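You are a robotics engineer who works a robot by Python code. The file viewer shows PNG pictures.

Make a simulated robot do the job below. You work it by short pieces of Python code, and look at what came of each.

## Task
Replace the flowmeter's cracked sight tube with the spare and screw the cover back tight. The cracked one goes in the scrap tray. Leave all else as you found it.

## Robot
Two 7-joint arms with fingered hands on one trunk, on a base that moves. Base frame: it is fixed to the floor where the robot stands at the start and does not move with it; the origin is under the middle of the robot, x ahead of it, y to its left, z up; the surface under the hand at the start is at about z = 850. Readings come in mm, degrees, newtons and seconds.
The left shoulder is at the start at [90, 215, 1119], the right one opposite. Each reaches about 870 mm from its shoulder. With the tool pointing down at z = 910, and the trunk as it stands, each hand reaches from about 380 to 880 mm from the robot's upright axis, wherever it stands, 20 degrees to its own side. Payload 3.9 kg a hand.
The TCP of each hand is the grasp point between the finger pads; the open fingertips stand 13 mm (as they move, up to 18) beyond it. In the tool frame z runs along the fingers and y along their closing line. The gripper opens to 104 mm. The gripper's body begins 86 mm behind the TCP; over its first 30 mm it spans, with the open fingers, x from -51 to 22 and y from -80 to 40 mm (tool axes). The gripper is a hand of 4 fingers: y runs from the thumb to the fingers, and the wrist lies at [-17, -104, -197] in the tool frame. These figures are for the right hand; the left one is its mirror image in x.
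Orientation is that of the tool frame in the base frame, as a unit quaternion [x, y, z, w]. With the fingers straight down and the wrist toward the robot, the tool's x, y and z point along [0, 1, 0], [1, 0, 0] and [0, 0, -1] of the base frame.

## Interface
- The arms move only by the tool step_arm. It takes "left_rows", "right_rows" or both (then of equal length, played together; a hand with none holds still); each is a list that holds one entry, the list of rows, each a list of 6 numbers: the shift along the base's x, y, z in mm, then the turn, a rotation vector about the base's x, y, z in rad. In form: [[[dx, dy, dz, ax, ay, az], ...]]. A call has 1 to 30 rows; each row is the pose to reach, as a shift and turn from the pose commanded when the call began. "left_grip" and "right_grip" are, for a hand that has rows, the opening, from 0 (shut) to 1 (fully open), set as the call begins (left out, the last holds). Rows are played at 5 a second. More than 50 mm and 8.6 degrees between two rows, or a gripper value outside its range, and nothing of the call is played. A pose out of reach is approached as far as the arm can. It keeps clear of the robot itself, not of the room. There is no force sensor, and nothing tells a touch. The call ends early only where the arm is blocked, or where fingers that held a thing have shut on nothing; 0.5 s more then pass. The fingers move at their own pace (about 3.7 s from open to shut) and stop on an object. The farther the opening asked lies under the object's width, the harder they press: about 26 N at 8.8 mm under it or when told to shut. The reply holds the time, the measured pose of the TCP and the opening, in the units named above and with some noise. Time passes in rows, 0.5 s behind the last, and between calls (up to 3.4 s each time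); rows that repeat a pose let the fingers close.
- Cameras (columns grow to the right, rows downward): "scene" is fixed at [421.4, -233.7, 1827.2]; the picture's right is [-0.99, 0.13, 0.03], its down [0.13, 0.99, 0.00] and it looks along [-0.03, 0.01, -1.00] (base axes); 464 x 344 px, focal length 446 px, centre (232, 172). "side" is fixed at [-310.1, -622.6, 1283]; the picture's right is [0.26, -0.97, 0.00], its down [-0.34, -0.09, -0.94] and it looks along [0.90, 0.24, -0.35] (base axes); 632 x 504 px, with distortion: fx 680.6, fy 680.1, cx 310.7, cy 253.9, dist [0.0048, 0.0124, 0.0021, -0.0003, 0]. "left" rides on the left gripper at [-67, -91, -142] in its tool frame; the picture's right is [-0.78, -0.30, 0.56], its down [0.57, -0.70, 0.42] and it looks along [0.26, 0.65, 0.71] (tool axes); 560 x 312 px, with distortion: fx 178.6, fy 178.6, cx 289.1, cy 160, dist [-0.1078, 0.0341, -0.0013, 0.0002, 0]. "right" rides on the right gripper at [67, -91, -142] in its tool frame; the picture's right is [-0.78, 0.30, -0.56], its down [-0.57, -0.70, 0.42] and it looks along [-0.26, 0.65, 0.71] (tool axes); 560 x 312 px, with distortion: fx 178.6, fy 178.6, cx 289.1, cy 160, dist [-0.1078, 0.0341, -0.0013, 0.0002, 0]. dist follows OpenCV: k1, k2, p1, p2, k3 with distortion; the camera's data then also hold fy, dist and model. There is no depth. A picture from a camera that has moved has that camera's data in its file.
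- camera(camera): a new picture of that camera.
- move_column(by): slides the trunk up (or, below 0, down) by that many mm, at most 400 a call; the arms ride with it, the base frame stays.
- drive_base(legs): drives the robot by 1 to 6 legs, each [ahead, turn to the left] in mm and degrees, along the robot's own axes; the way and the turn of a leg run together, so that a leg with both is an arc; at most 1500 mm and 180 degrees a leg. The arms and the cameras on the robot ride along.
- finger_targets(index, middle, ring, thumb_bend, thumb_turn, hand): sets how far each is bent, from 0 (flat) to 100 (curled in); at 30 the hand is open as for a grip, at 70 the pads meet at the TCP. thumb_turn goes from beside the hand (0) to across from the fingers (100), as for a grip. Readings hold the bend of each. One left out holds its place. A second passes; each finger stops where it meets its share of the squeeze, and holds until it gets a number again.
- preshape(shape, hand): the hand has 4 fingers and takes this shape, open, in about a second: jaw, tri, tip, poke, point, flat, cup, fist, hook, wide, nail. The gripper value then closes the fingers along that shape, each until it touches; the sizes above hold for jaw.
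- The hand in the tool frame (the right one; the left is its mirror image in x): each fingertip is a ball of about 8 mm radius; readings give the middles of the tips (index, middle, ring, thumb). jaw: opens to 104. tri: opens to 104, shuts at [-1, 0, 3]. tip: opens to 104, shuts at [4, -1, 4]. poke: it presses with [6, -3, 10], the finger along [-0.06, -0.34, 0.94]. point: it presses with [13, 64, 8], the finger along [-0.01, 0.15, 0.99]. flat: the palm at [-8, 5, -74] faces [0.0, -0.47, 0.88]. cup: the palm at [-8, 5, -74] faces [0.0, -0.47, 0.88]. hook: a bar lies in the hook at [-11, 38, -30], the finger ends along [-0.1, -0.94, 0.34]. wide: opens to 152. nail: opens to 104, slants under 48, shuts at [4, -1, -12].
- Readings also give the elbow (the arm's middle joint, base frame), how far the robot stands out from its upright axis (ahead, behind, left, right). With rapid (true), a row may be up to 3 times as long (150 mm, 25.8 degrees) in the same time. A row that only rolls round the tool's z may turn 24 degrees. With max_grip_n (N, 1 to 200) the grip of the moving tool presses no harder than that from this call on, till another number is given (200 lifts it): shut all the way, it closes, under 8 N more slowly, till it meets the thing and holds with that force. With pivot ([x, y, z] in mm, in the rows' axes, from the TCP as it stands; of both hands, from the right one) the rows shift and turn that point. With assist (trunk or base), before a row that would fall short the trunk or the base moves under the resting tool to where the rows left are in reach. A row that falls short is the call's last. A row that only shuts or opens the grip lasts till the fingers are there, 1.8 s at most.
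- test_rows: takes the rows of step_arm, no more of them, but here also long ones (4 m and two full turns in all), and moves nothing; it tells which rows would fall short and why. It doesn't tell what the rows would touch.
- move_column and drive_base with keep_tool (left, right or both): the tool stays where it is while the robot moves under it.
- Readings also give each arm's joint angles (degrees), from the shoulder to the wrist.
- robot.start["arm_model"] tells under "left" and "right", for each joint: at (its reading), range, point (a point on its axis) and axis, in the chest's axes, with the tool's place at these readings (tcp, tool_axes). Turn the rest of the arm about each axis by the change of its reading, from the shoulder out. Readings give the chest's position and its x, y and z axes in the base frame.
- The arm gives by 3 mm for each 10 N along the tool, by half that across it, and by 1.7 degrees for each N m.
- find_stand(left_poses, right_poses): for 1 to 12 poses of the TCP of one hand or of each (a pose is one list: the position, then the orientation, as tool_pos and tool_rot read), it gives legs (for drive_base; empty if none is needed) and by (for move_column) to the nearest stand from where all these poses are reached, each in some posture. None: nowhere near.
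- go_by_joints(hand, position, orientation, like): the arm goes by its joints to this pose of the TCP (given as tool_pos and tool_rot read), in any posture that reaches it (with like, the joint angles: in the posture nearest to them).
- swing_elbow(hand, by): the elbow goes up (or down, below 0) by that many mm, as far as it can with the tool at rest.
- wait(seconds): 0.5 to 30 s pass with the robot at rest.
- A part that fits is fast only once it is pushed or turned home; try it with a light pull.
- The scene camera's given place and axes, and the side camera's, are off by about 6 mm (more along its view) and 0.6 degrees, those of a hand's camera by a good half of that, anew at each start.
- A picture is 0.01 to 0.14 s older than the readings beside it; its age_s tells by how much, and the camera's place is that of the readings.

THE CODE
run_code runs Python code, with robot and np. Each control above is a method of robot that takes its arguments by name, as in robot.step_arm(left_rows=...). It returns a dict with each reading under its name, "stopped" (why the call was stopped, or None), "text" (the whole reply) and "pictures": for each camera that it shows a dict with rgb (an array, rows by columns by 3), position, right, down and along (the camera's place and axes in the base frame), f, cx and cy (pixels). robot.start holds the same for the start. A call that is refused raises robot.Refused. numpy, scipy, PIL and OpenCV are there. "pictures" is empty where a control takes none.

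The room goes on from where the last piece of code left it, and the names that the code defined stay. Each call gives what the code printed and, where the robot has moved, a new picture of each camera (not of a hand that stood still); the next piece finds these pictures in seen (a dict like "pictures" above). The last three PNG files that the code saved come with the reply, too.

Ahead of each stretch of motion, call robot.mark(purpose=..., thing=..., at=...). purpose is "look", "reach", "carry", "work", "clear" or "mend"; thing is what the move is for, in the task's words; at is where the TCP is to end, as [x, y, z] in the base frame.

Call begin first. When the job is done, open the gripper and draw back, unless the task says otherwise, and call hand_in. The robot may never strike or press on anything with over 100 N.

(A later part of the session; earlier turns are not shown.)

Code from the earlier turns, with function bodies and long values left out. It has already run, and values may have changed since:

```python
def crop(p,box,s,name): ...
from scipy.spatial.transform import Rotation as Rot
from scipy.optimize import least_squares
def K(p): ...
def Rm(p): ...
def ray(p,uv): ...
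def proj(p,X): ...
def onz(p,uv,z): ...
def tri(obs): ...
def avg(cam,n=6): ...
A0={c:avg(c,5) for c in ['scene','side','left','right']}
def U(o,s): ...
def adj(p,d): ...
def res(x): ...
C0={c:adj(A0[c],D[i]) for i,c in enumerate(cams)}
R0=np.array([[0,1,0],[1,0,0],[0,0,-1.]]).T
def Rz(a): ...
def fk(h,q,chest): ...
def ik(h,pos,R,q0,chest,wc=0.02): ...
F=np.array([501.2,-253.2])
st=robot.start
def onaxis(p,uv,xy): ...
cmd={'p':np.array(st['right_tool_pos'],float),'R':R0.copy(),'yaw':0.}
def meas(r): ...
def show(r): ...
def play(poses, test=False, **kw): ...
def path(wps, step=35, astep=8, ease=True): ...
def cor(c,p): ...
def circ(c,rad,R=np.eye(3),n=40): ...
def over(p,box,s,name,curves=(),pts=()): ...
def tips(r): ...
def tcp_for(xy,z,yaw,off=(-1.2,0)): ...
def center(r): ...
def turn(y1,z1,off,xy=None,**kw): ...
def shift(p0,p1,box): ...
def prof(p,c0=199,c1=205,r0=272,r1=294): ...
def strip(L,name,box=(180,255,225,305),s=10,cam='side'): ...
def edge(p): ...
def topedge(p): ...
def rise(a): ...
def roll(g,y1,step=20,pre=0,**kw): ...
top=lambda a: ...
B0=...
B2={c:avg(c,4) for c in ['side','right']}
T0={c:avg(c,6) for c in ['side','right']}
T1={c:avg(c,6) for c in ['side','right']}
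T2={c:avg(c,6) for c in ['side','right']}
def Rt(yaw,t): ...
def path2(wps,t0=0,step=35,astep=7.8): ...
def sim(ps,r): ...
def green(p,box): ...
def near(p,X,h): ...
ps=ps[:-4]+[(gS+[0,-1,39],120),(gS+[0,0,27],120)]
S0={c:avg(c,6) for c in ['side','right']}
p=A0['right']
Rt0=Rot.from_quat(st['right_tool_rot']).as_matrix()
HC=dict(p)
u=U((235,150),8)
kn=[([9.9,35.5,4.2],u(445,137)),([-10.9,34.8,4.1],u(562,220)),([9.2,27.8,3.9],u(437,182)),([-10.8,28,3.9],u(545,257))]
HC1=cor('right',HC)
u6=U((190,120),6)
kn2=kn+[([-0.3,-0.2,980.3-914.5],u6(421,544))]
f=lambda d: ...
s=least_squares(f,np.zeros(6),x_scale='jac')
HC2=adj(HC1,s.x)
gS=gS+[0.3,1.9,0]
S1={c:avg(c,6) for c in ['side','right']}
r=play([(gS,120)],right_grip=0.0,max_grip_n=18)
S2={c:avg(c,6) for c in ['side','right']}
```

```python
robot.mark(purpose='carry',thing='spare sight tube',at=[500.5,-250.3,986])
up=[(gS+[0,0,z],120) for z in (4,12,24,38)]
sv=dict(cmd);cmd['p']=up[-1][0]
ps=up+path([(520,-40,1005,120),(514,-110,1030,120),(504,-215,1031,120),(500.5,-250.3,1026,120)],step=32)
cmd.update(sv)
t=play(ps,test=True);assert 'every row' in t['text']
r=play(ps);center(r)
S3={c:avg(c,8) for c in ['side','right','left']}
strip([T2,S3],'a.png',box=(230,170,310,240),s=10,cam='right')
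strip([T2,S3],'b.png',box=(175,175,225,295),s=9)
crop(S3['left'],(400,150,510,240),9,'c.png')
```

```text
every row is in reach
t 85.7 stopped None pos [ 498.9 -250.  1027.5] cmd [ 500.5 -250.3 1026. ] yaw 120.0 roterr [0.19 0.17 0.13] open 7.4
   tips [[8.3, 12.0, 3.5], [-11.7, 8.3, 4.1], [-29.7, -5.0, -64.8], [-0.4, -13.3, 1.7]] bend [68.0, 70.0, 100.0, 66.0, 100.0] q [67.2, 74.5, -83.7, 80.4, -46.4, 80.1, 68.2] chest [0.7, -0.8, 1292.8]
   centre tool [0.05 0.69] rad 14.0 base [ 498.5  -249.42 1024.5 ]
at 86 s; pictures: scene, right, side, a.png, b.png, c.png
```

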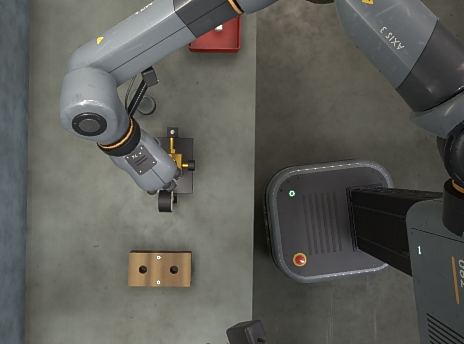

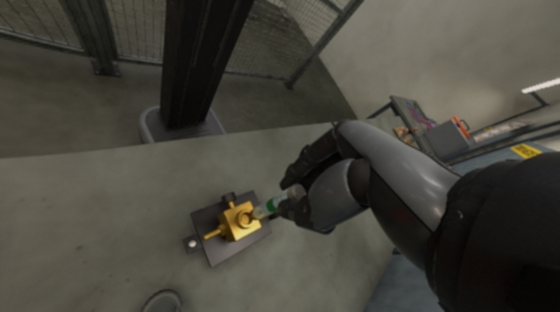

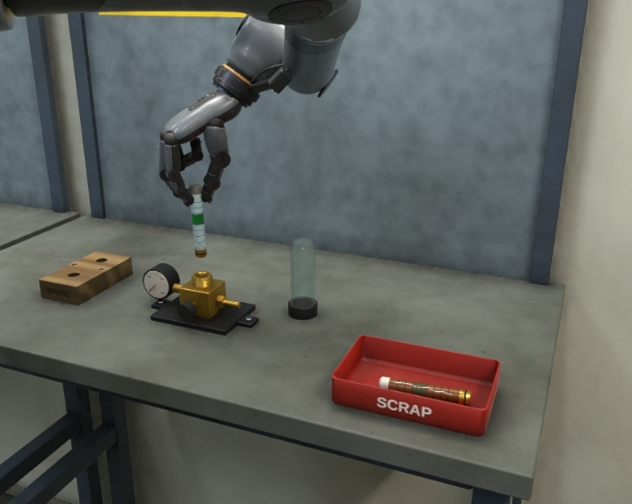

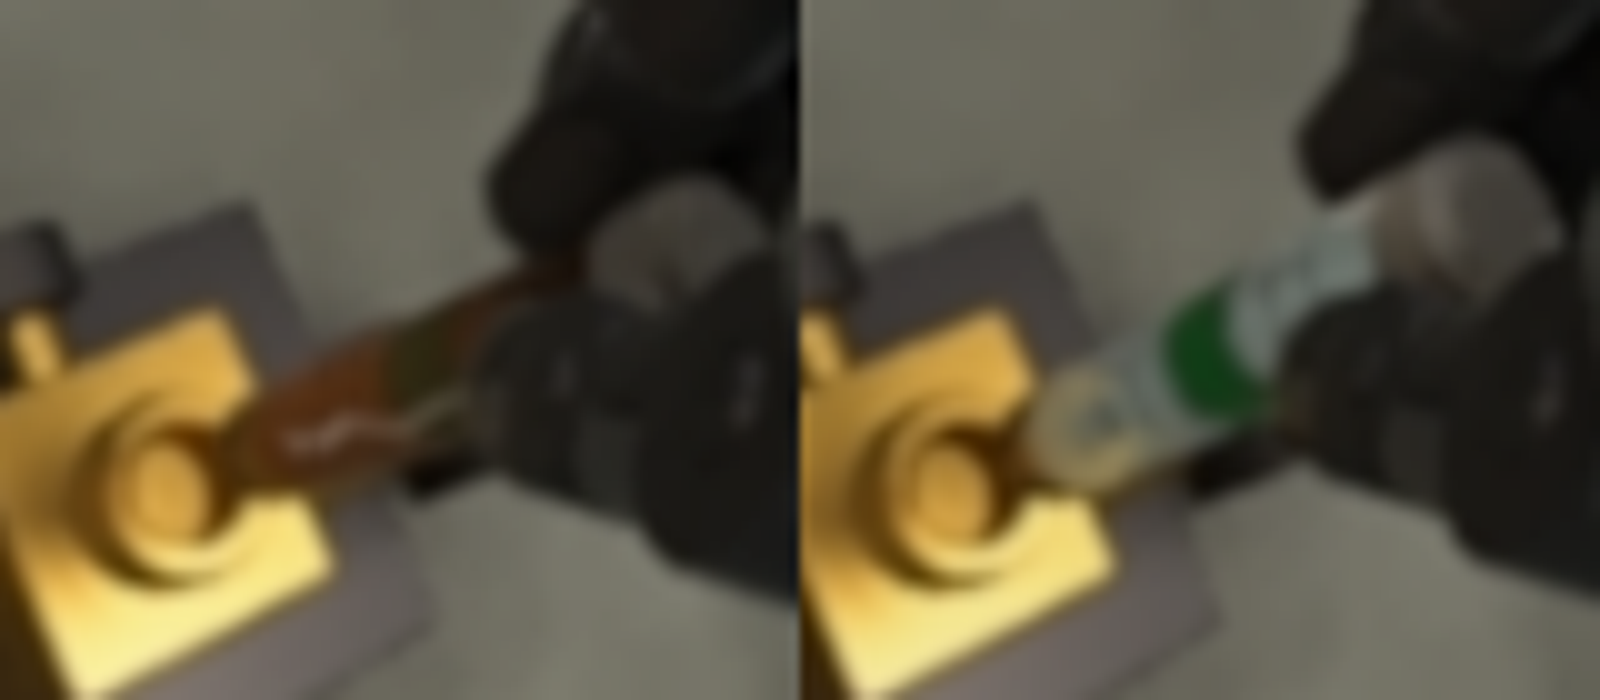

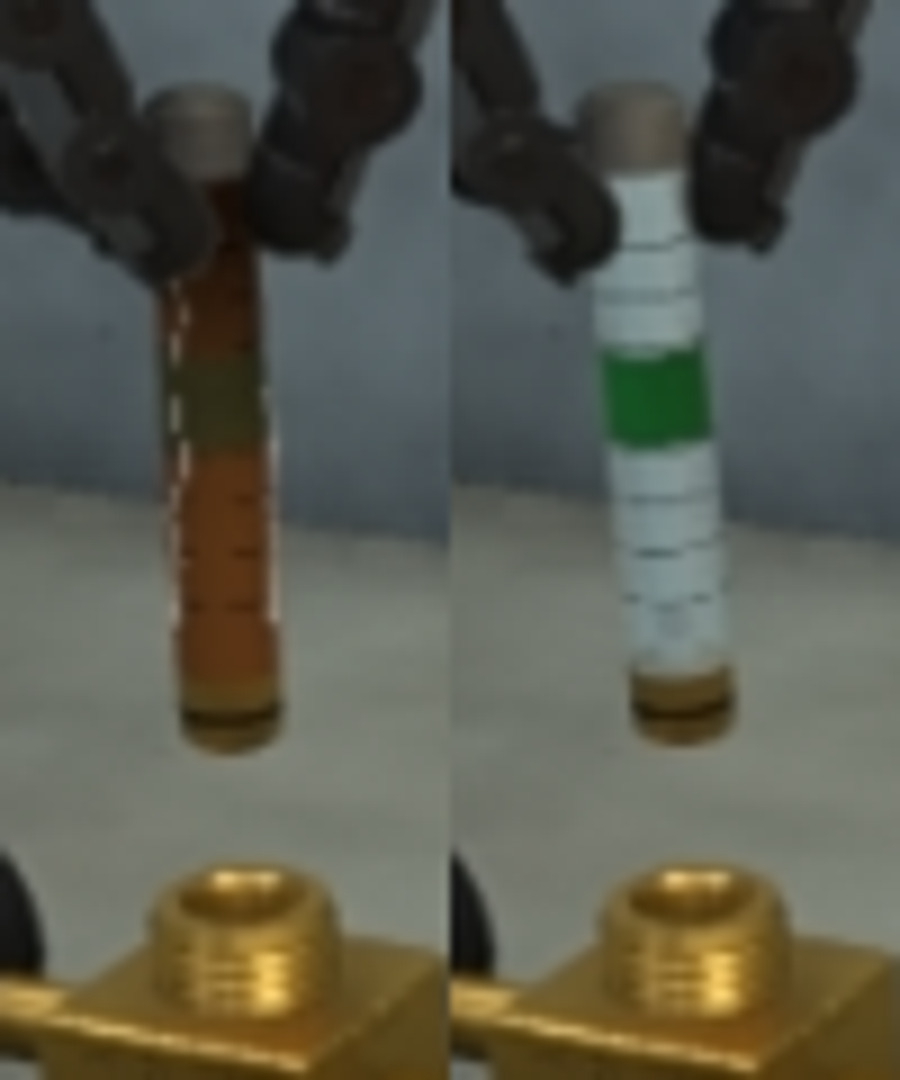

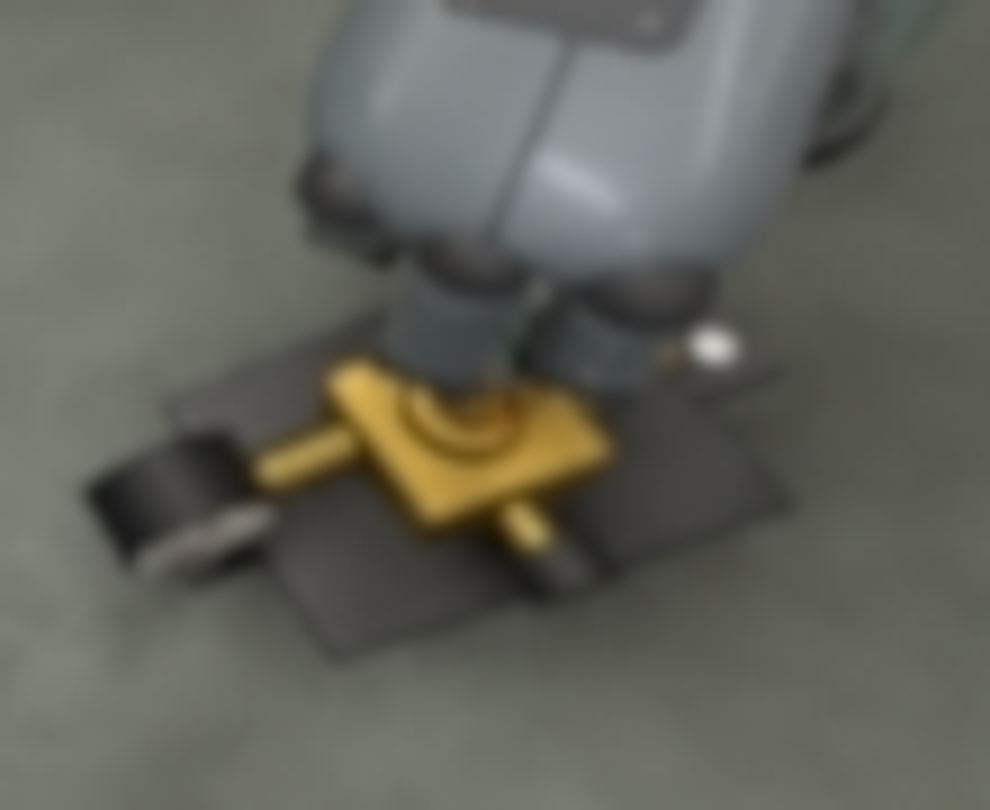

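```python
u=U((230,170),10);us=U((175,175),9)
zs=1026-914.5
sock=onz(HC2,u(172,484),zs);print('socket in tool',sock)
Rc=cmd['R']
def lateral(uvh,uvs):
    zh,dh=onaxis(HC2,uvh,sock[:2]);o,v=ray(HC2,uvh);nh=np.array([-v[1],v[0],0]);nh=(Rc@nh)[:2];nh/=np.linalg.norm(nh)
    z2,ds=onaxis(C0['side'],uvs,F);o,v=ray(C0['side'],uvs);ns=np.array([-v[1],v[0]]);ns/=np.linalg.norm(ns)
    return np.linalg.solve([nh,ns],[dh,ds+0.35]),z2,dh,ds
print('bottom',lateral(u(285,433),us(233,690)))
print('green',lateral(u(437,347),us(207,385)))
print('cap',lateral(u(672,222),us(184,130)))
Fz=lambda z:np.r_[sock[:2],z]
hc=dict(HC2);hc['rgb']=S3['right']['rgb']
over(hc,(230,170,310,240),13,'a.png',[circ(Fz(zs),9.5),circ(Fz(zs),13.5),circ(Fz(76),7.7),circ(Fz(26),7.7),circ(Fz(40),7.7),circ(Fz(-15),8.5),circ(Fz(-5),8.5)])
```

```text
socket in tool [ -0.63  -1.55 111.5 ]
bottom (array([ 0.08, -0.13]), np.float64(948.2), np.float64(0.1), np.float64(-0.5))
green (array([-1.46,  0.37]), np.float64(997.5), np.float64(-1.5), np.float64(0.6))
cap (array([-2.37,  1.17]), np.float64(1037.4), np.float64(-2.5), np.float64(1.7))
at 86 s; pictures: a.png
```

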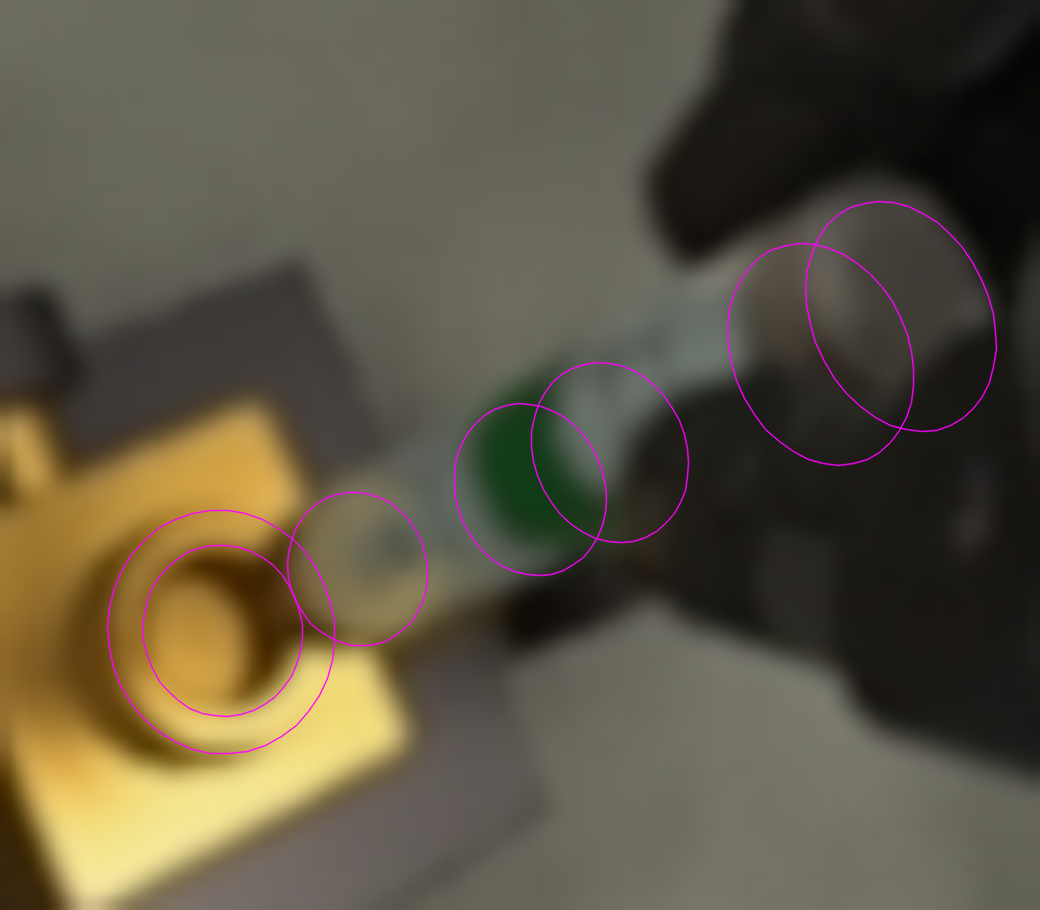

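```python
Ri=Rot.from_rotvec(np.radians([0.8,1.4,0])).as_matrix()@Rz(120)@R0
xi=np.array([500.5+2.05,-250.3-1.1])
r=play([(np.r_[xi,z],120,Ri) for z in (1019,1010,1004,1000,997,995)]);center(r)
S4={c:avg(c,8) for c in ['side','right']}
strip([T1,S4],'a.png',box=(230,170,310,240),s=10,cam='right')
strip([T0,S4],'b.png',box=(175,195,225,295),s=10)
```

```text
t 87.2 stopped None pos [ 501.5 -251.   995.4] cmd [ 502.55 -251.4   995.  ] yaw 120.0 roterr [-0.02  0.11  0.27] open 7.0
   tips [[8.3, 12.0, 3.5], [-11.7, 8.3, 4.1], [-29.7, -5.0, -64.8], [-0.4, -13.3, 1.7]] bend [68.0, 70.0, 100.0, 66.0, 100.0] q [64.6, 71.0, -84.6, 75.8, -46.0, 79.7, 65.3] chest [0.5, -0.7, 1292.8]
   centre tool [0.05 0.69] rad 14.0 base [ 501.03 -250.39  992.42]
at 87 s; pictures: scene, right, side, a.png, b.png
```

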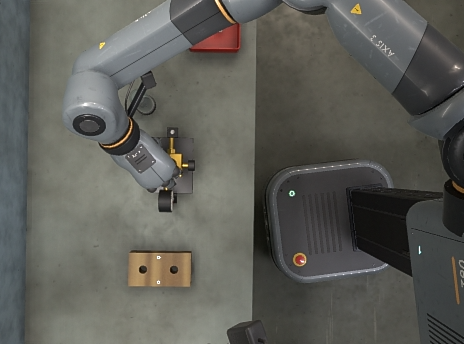

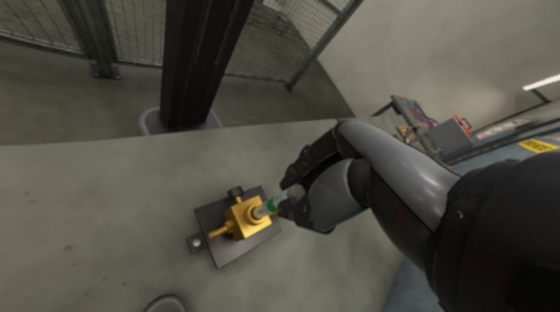

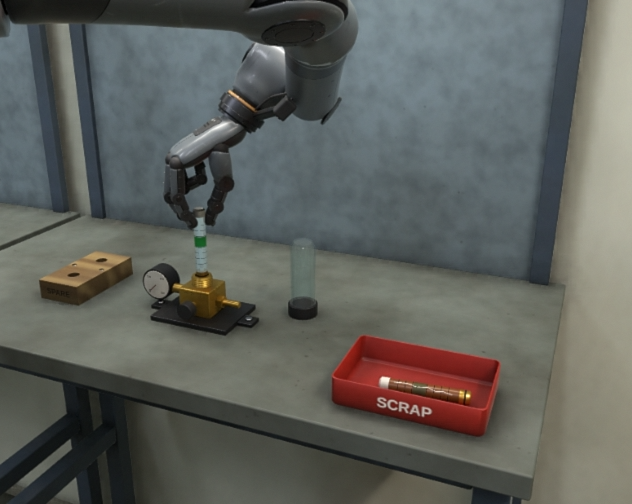

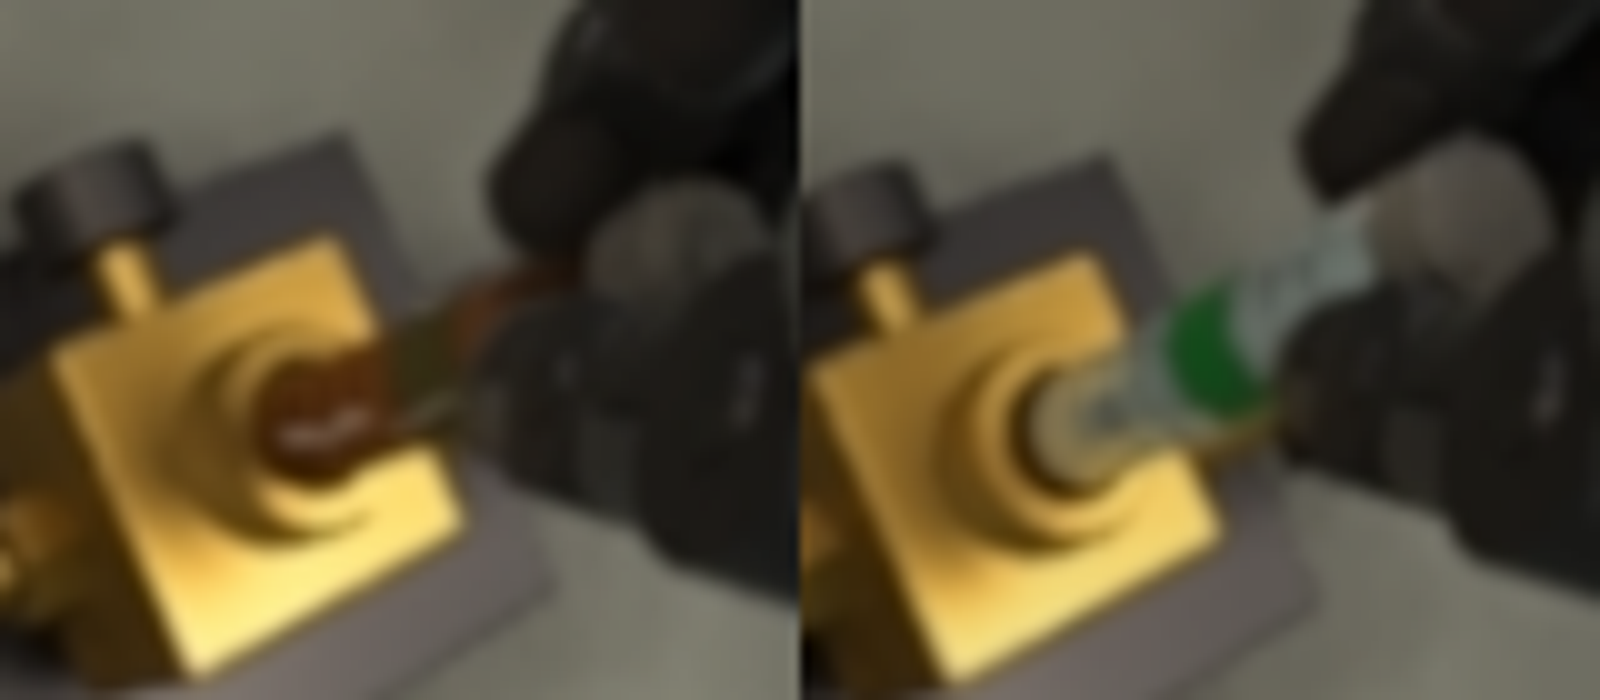

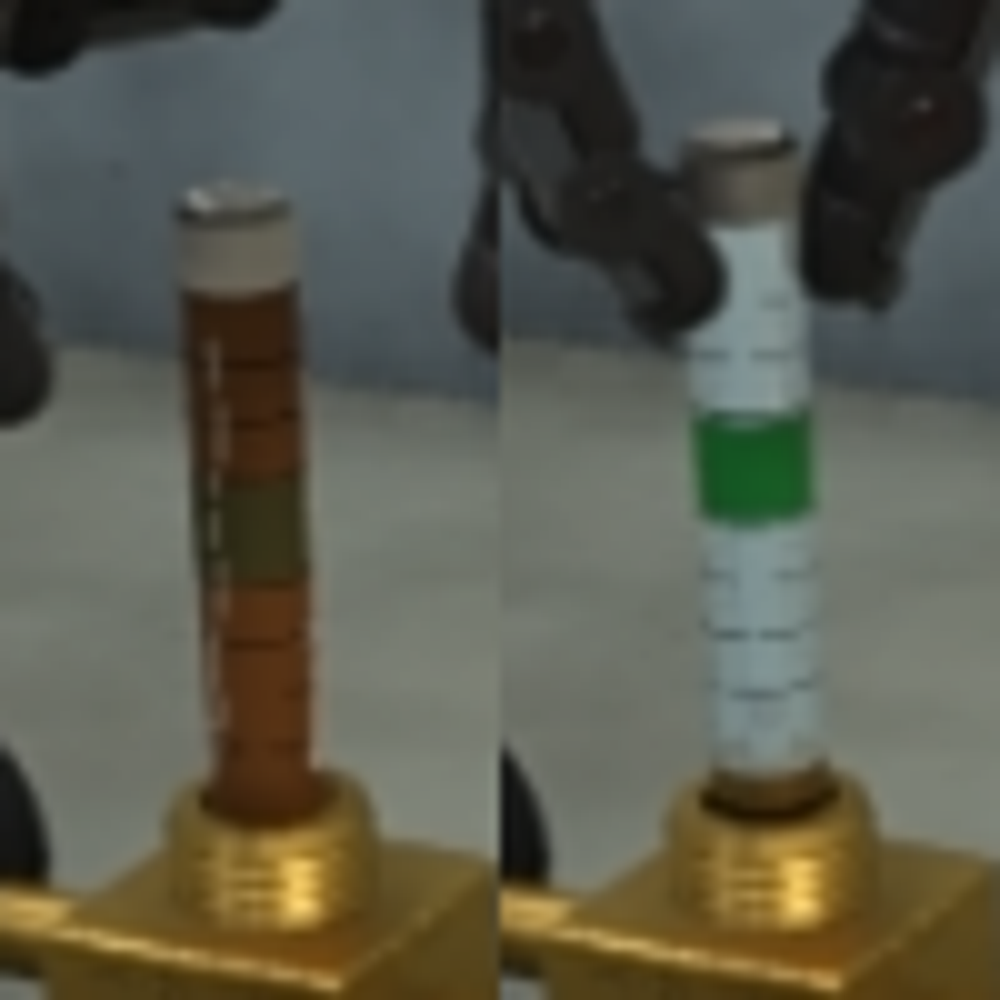

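```python
robot.mark(purpose='work',thing='spare sight tube',at=[502.4,-250.9,986])
xi=xi+[-0.1,0.5]
r=play([(np.r_[xi,z],120,Ri) for z in (992,989,986,984,982)]);center(r)
S5={c:avg(c,8) for c in ['side','right']}
strip([S4,S5],'a.png',box=(230,170,310,240),s=10,cam='right')
strip([T0,S5],'b.png',box=(175,195,225,295),s=10)
```

```text
t 88.4 stopped None pos [ 502.  -252.8  986.3] cmd [ 502.45 -250.9   982.  ] yaw 120.0 roterr [0.01 0.   0.27] open 6.5
   tips [[8.3, 12.0, 3.5], [-11.7, 8.3, 4.1], [-30.4, -4.1, -63.8], [-0.4, -13.3, 1.7]] bend [68.0, 70.0, 100.0, 66.0, 100.0] q [63.9, 70.1, -84.8, 75.1, -46.2, 79.0, 64.6] chest [-0.3, 0.6, 1292.1]
   centre tool [0.05 0.69] rad 14.0 base [ 501.54 -252.19  983.32]
at 88 s; pictures: scene, right, side, a.png, b.png
```

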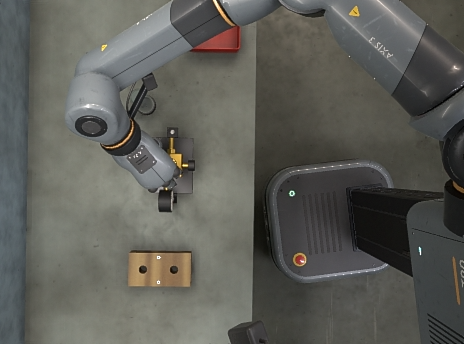

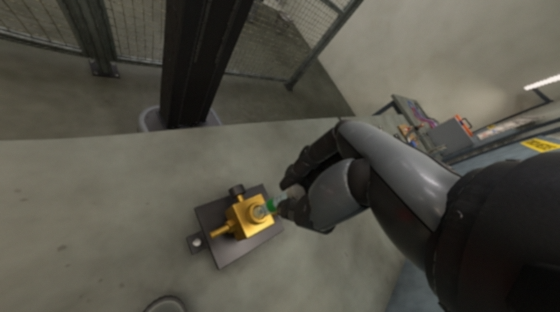

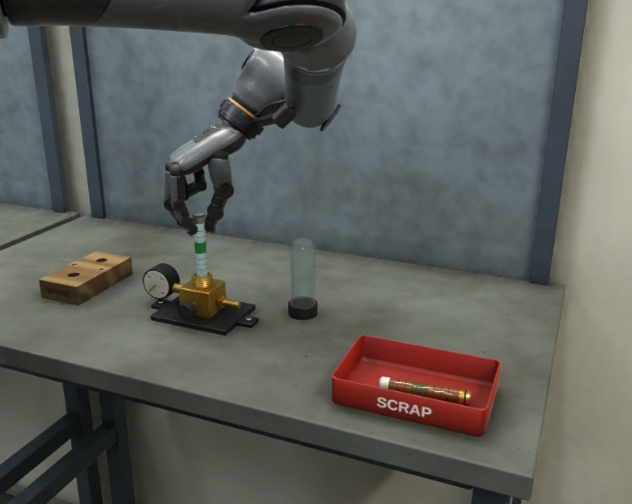

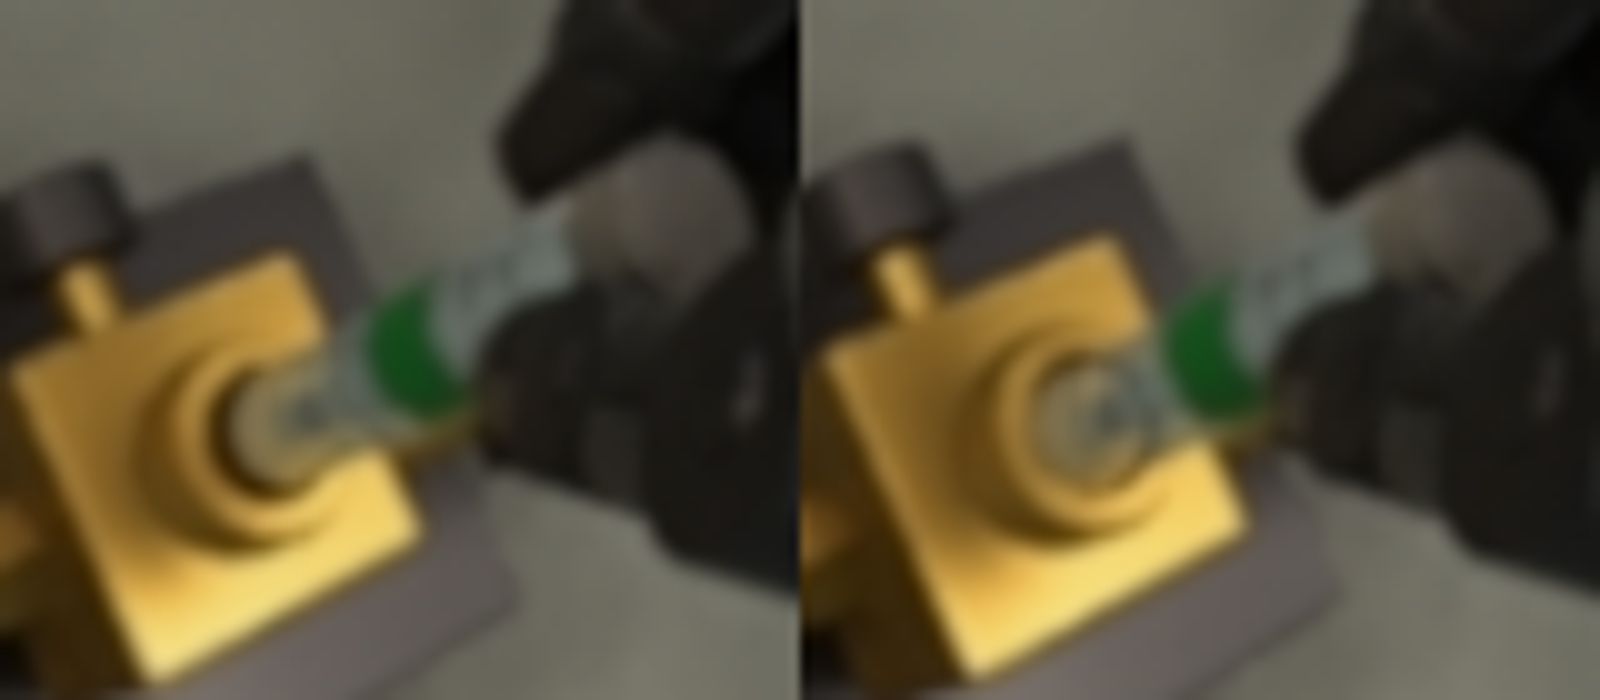

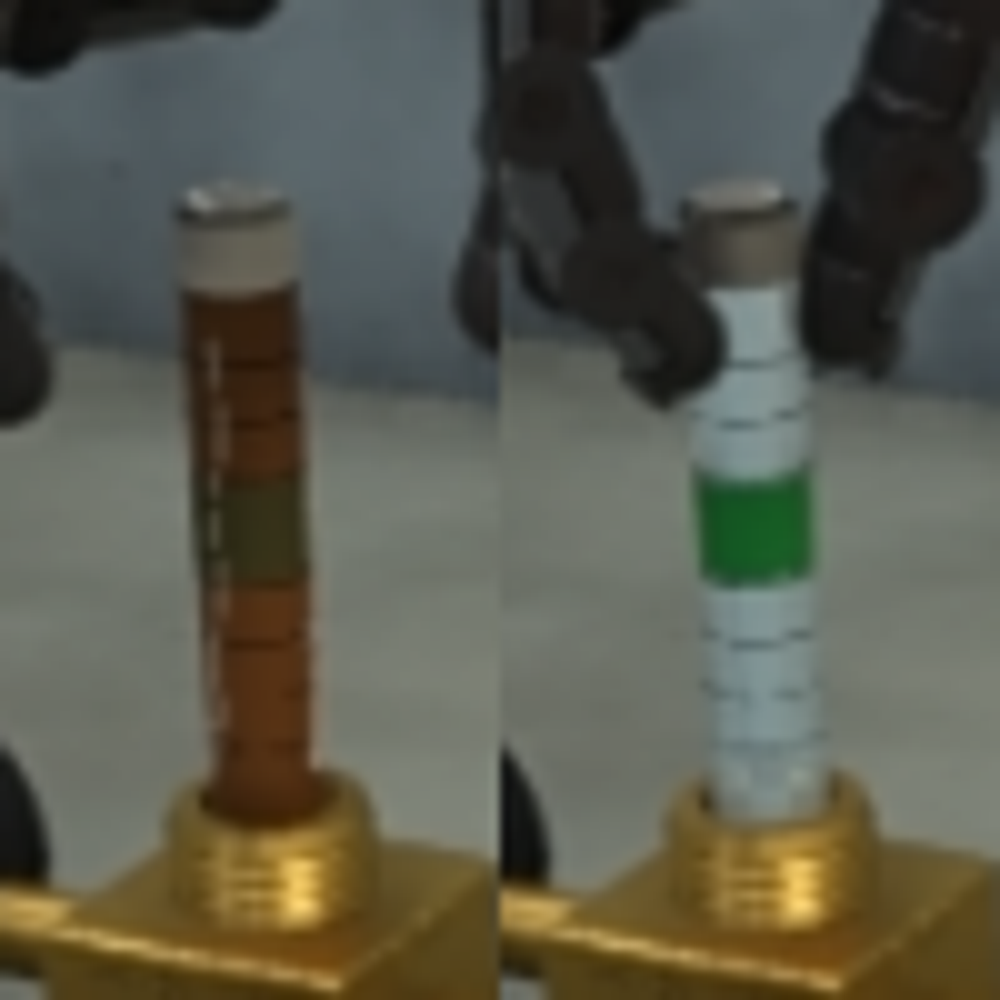

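```python
gb=(188,236,214,260)
r=play([(np.r_[xi,z],120,Ri) for z in (985,987.6)]);center(r)
S6={c:avg(c,8) for c in ['side','right']}
print([green(a['side'],(188,226,214,262)) for a in (S4,S5,S6)],[a['right']['position'] for a in (S4,S5,S6)])
strip([S5,S6],'b.png',box=(175,195,225,295),s=10)
```

```text
t 89.3 stopped None pos [ 501.5 -251.2  988.4] cmd [ 502.45 -250.9   987.6 ] yaw 120.0 roterr [-0.02  0.11  0.27] open 6.0
   tips [[8.3, 12.0, 3.5], [-11.7, 8.3, 4.1], [-30.4, -4.1, -63.8], [-0.4, -13.3, 1.7]] bend [68.0, 70.0, 100.0, 66.0, 100.0] q [64.1, 70.4, -84.7, 75.4, -46.2, 79.2, 65.0] chest [0.5, -0.5, 1292.7]
   centre tool [0.05 0.69] rad 14.0 base [ 501.03 -250.59  985.42]
[array([200.53, 242.1 ]), array([200.84, 248.05]), array([200.82, 246.98])] [array([ 493.5, -367. , 1136.7]), array([ 493. , -364.7, 1127.5]), array([ 494.6, -366.5, 1128.2])]
at 89 s; pictures: scene, side, b.png
```

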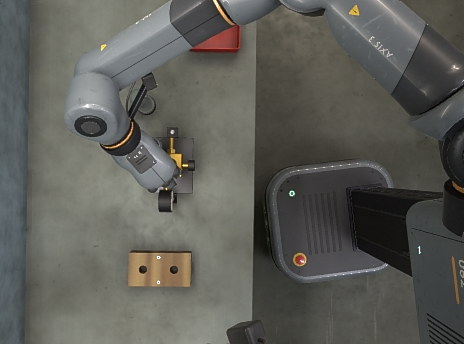

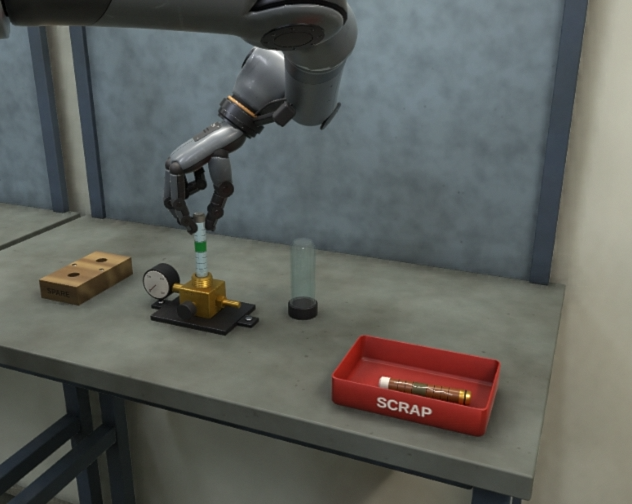

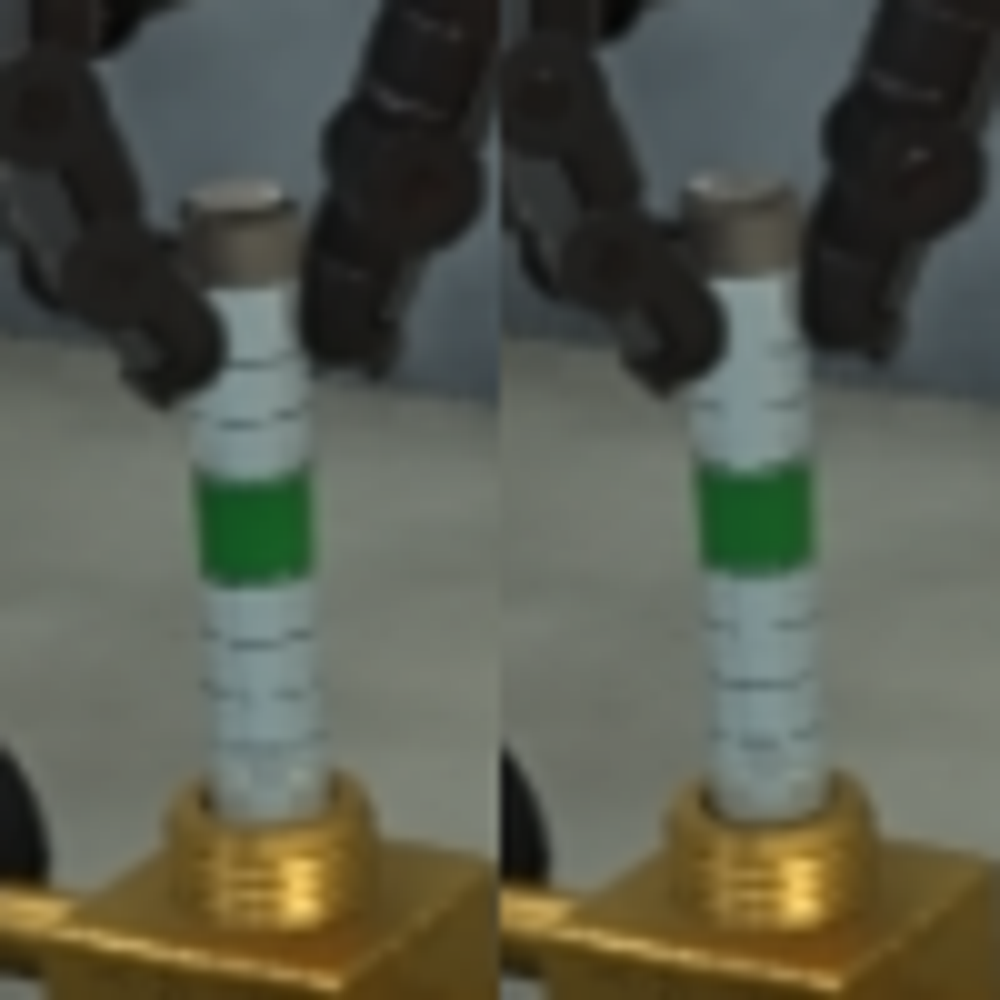

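```python
r=play([(np.r_[xi,z],120,Ri) for z in (993,1000,1005,1003,998,993,989,986,983,981,979.5)]);center(r)
S7={c:avg(c,8) for c in ['side','right']}
r=play([(np.r_[xi,z],120,Ri) for z in (983,985.5,986.6)]);center(r)
S8={c:avg(c,8) for c in ['side','right']}
print([green(a['side'],(188,226,214,262)) for a in (S4,S5,S6,S7,S8)])
print([green(a['right'],(260,192,285,216)) for a in (S4,S5,S6,S7,S8)])
strip([T0,T1,S7,S8],'b.png',box=(180,205,220,295),s=10)
```

```text
t 91.8 stopped None pos [ 501.6 -251.6  985. ] cmd [ 502.45 -250.9   979.5 ] yaw 120.0 roterr [ 0.07 -0.22  0.16] open 7.0
   tips [[8.3, 12.0, 3.5], [-10.9, 8.5, 3.3], [-30.4, -4.1, -63.8], [-0.4, -13.3, 1.7]] bend [69.0, 70.0, 100.0, 66.0, 100.0] q [63.5, 70.1, -84.4, 75.1, -46.4, 78.9, 64.6] chest [-0.2, 0.1, 1293.7]
   centre tool [0.47 0.55] rad 13.9 base [ 500.86 -251.32  982.02]
t 92.7 stopped None pos [ 501.2 -251.6  986.4] cmd [ 502.45 -250.9   986.6 ] yaw 120.0 roterr [-0.02  0.11  0.27] open 6.9
   tips [[8.3, 12.0, 3.5], [-11.1, 7.7, 3.9], [-30.4, -4.1, -63.8], [-0.4, -13.3, 1.7]] bend [69.0, 70.0, 100.0, 66.0, 100.0] q [63.7, 70.3, -84.3, 75.2, -46.5, 79.2, 64.9] chest [-1.1, -0.3, 1293.3]
   centre tool [0.68 0.48] rad 13.8 base [ 500.3  -251.49  983.42]
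[array([200.53, 242.1 ]), array([200.84, 248.05]), array([200.82, 246.98]), array([200.68, 248.1 ]), array([201.11, 248.13])]
[array([270.82, 205.58]), array([270.65, 205.52]), array([270.65, 205.71]), array([270.77, 205.47]), array([270.73, 205.58])]
at 93 s; pictures: scene, side, b.png
```

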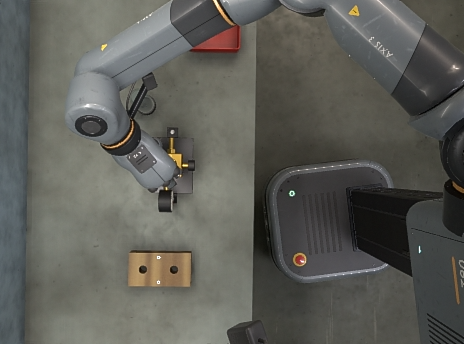

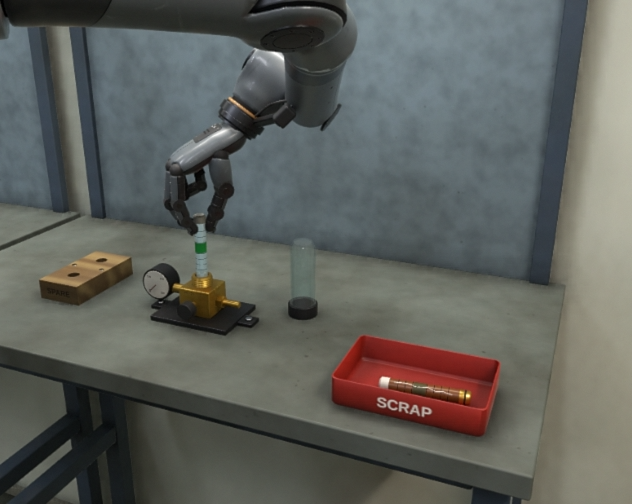

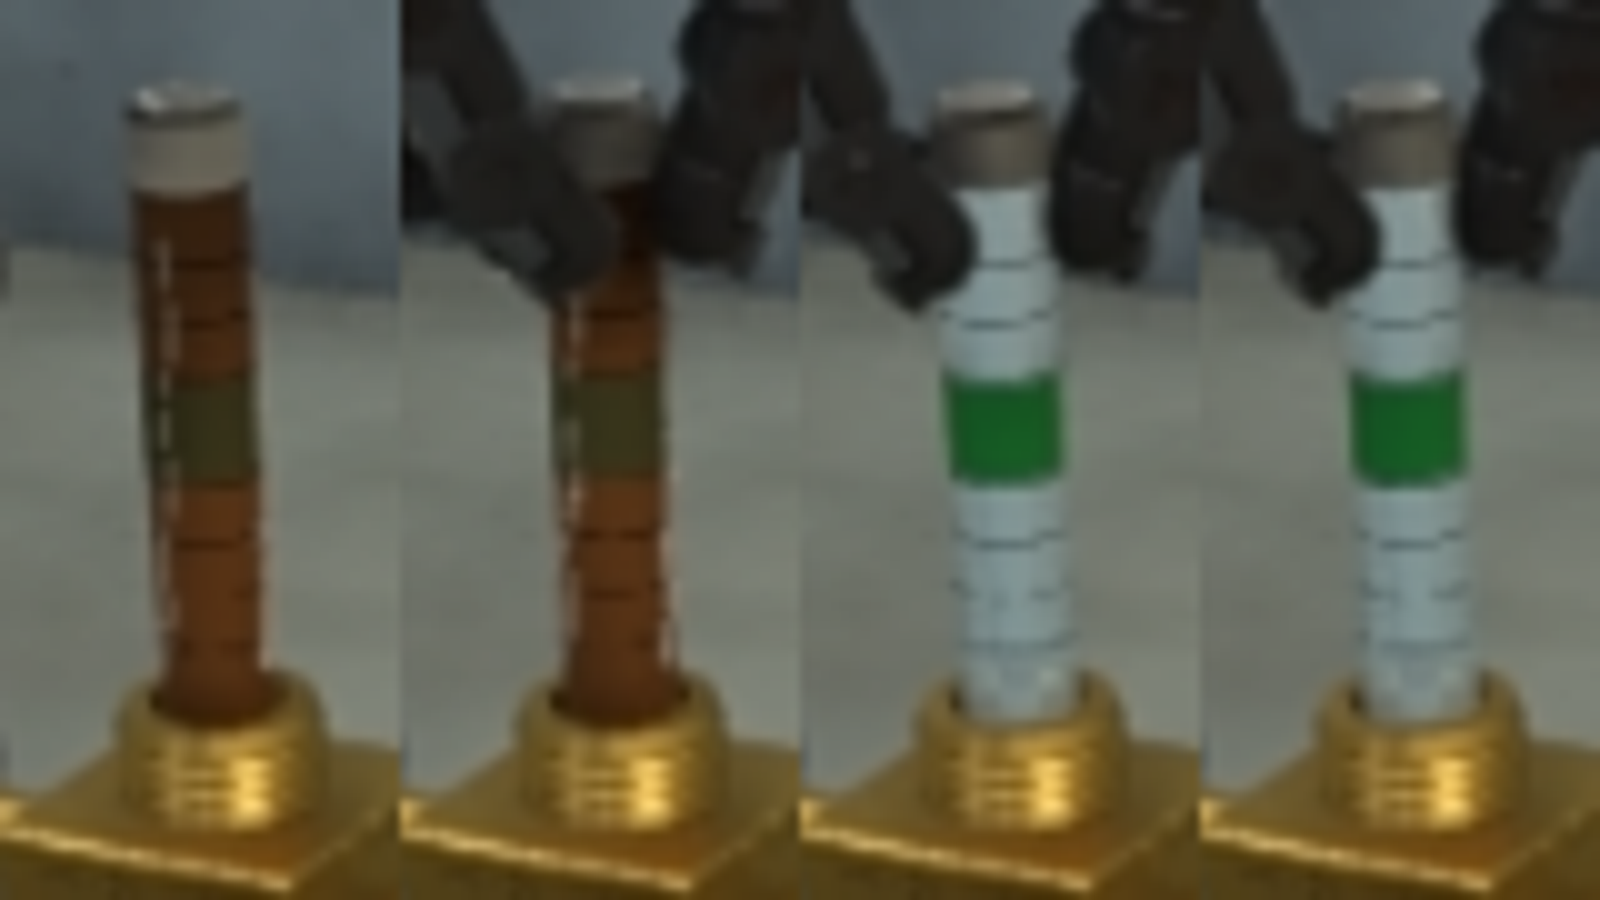

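```python
robot.mark(purpose='clear',thing='spare sight tube',at=[502,-251,1030])
r=play([(np.r_[xi,986.0],120,Ri)]*4+[(np.r_[xi,z],120,Ri) for z in (990,1000,1014,1028)],right_grip=0.55,max_grip_n=200)
S9={c:avg(c,6) for c in ['side','right']}
print(green(S9['side'],(188,226,214,262)))
robot.mark(purpose='reach',thing='cover',at=[540,-385,932])
ps=path([(505,-262,1034,122),(522,-325,1028,135),(538,-379,1000,148),(540,-385,975,150),(540,-385,932.3,150)],step=26)
t=play(ps,test=True);assert 'every row' in t['text']
r=play(ps)
G0={c:avg(c,6) for c in ['side','right','scene']}
strip([B0,G0],'a.png',box=(180,205,220,295),s=10)
strip([B2,G0],'b.png',box=(235,160,325,235),s=8,cam='right')
strip([B0,G0],'c.png',box=(150,145,195,185),s=14,cam='scene')
```

```text
t 96.0 stopped None pos [ 501.4 -251.9 1027.9] cmd [ 502.45 -250.9  1028.  ] yaw 120.0 roterr [-0.1  -0.03  0.27] open 56.0
   tips [[10.2, 36.2, 3.7], [-11.3, 35.4, 4.3], [-30.3, -7.2, -53.6], [-0.3, -37.7, 3.1]] bend [48.0, 48.0, 95.0, 48.0, 100.0] q [66.5, 73.2, -82.7, 78.1, -46.0, 82.2, 68.0] chest [-1.1, -0.3, 1293.4]
[200.48 248.02]
every row is in reach
t 98.4 stopped None pos [ 537.4 -386.7  931.2] cmd [ 540.  -385.   932.3] yaw 150.0 roterr [-0.31  0.08  0.  ] open 56.0
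   tips [[10.2, 36.2, 3.7], [-11.3, 35.4, 4.3], [-30.3, -7.2, -53.6], [-0.3, -37.7, 3.1]] bend [48.0, 48.0, 95.0, 48.0, 100.0] q [64.2, 52.8, -89.4, 32.0, -59.2, 102.4, 17.3] chest [-0.9, -0.4, 1293.4]
at 98 s; pictures: scene, right, side, a.png, b.png, c.png
```

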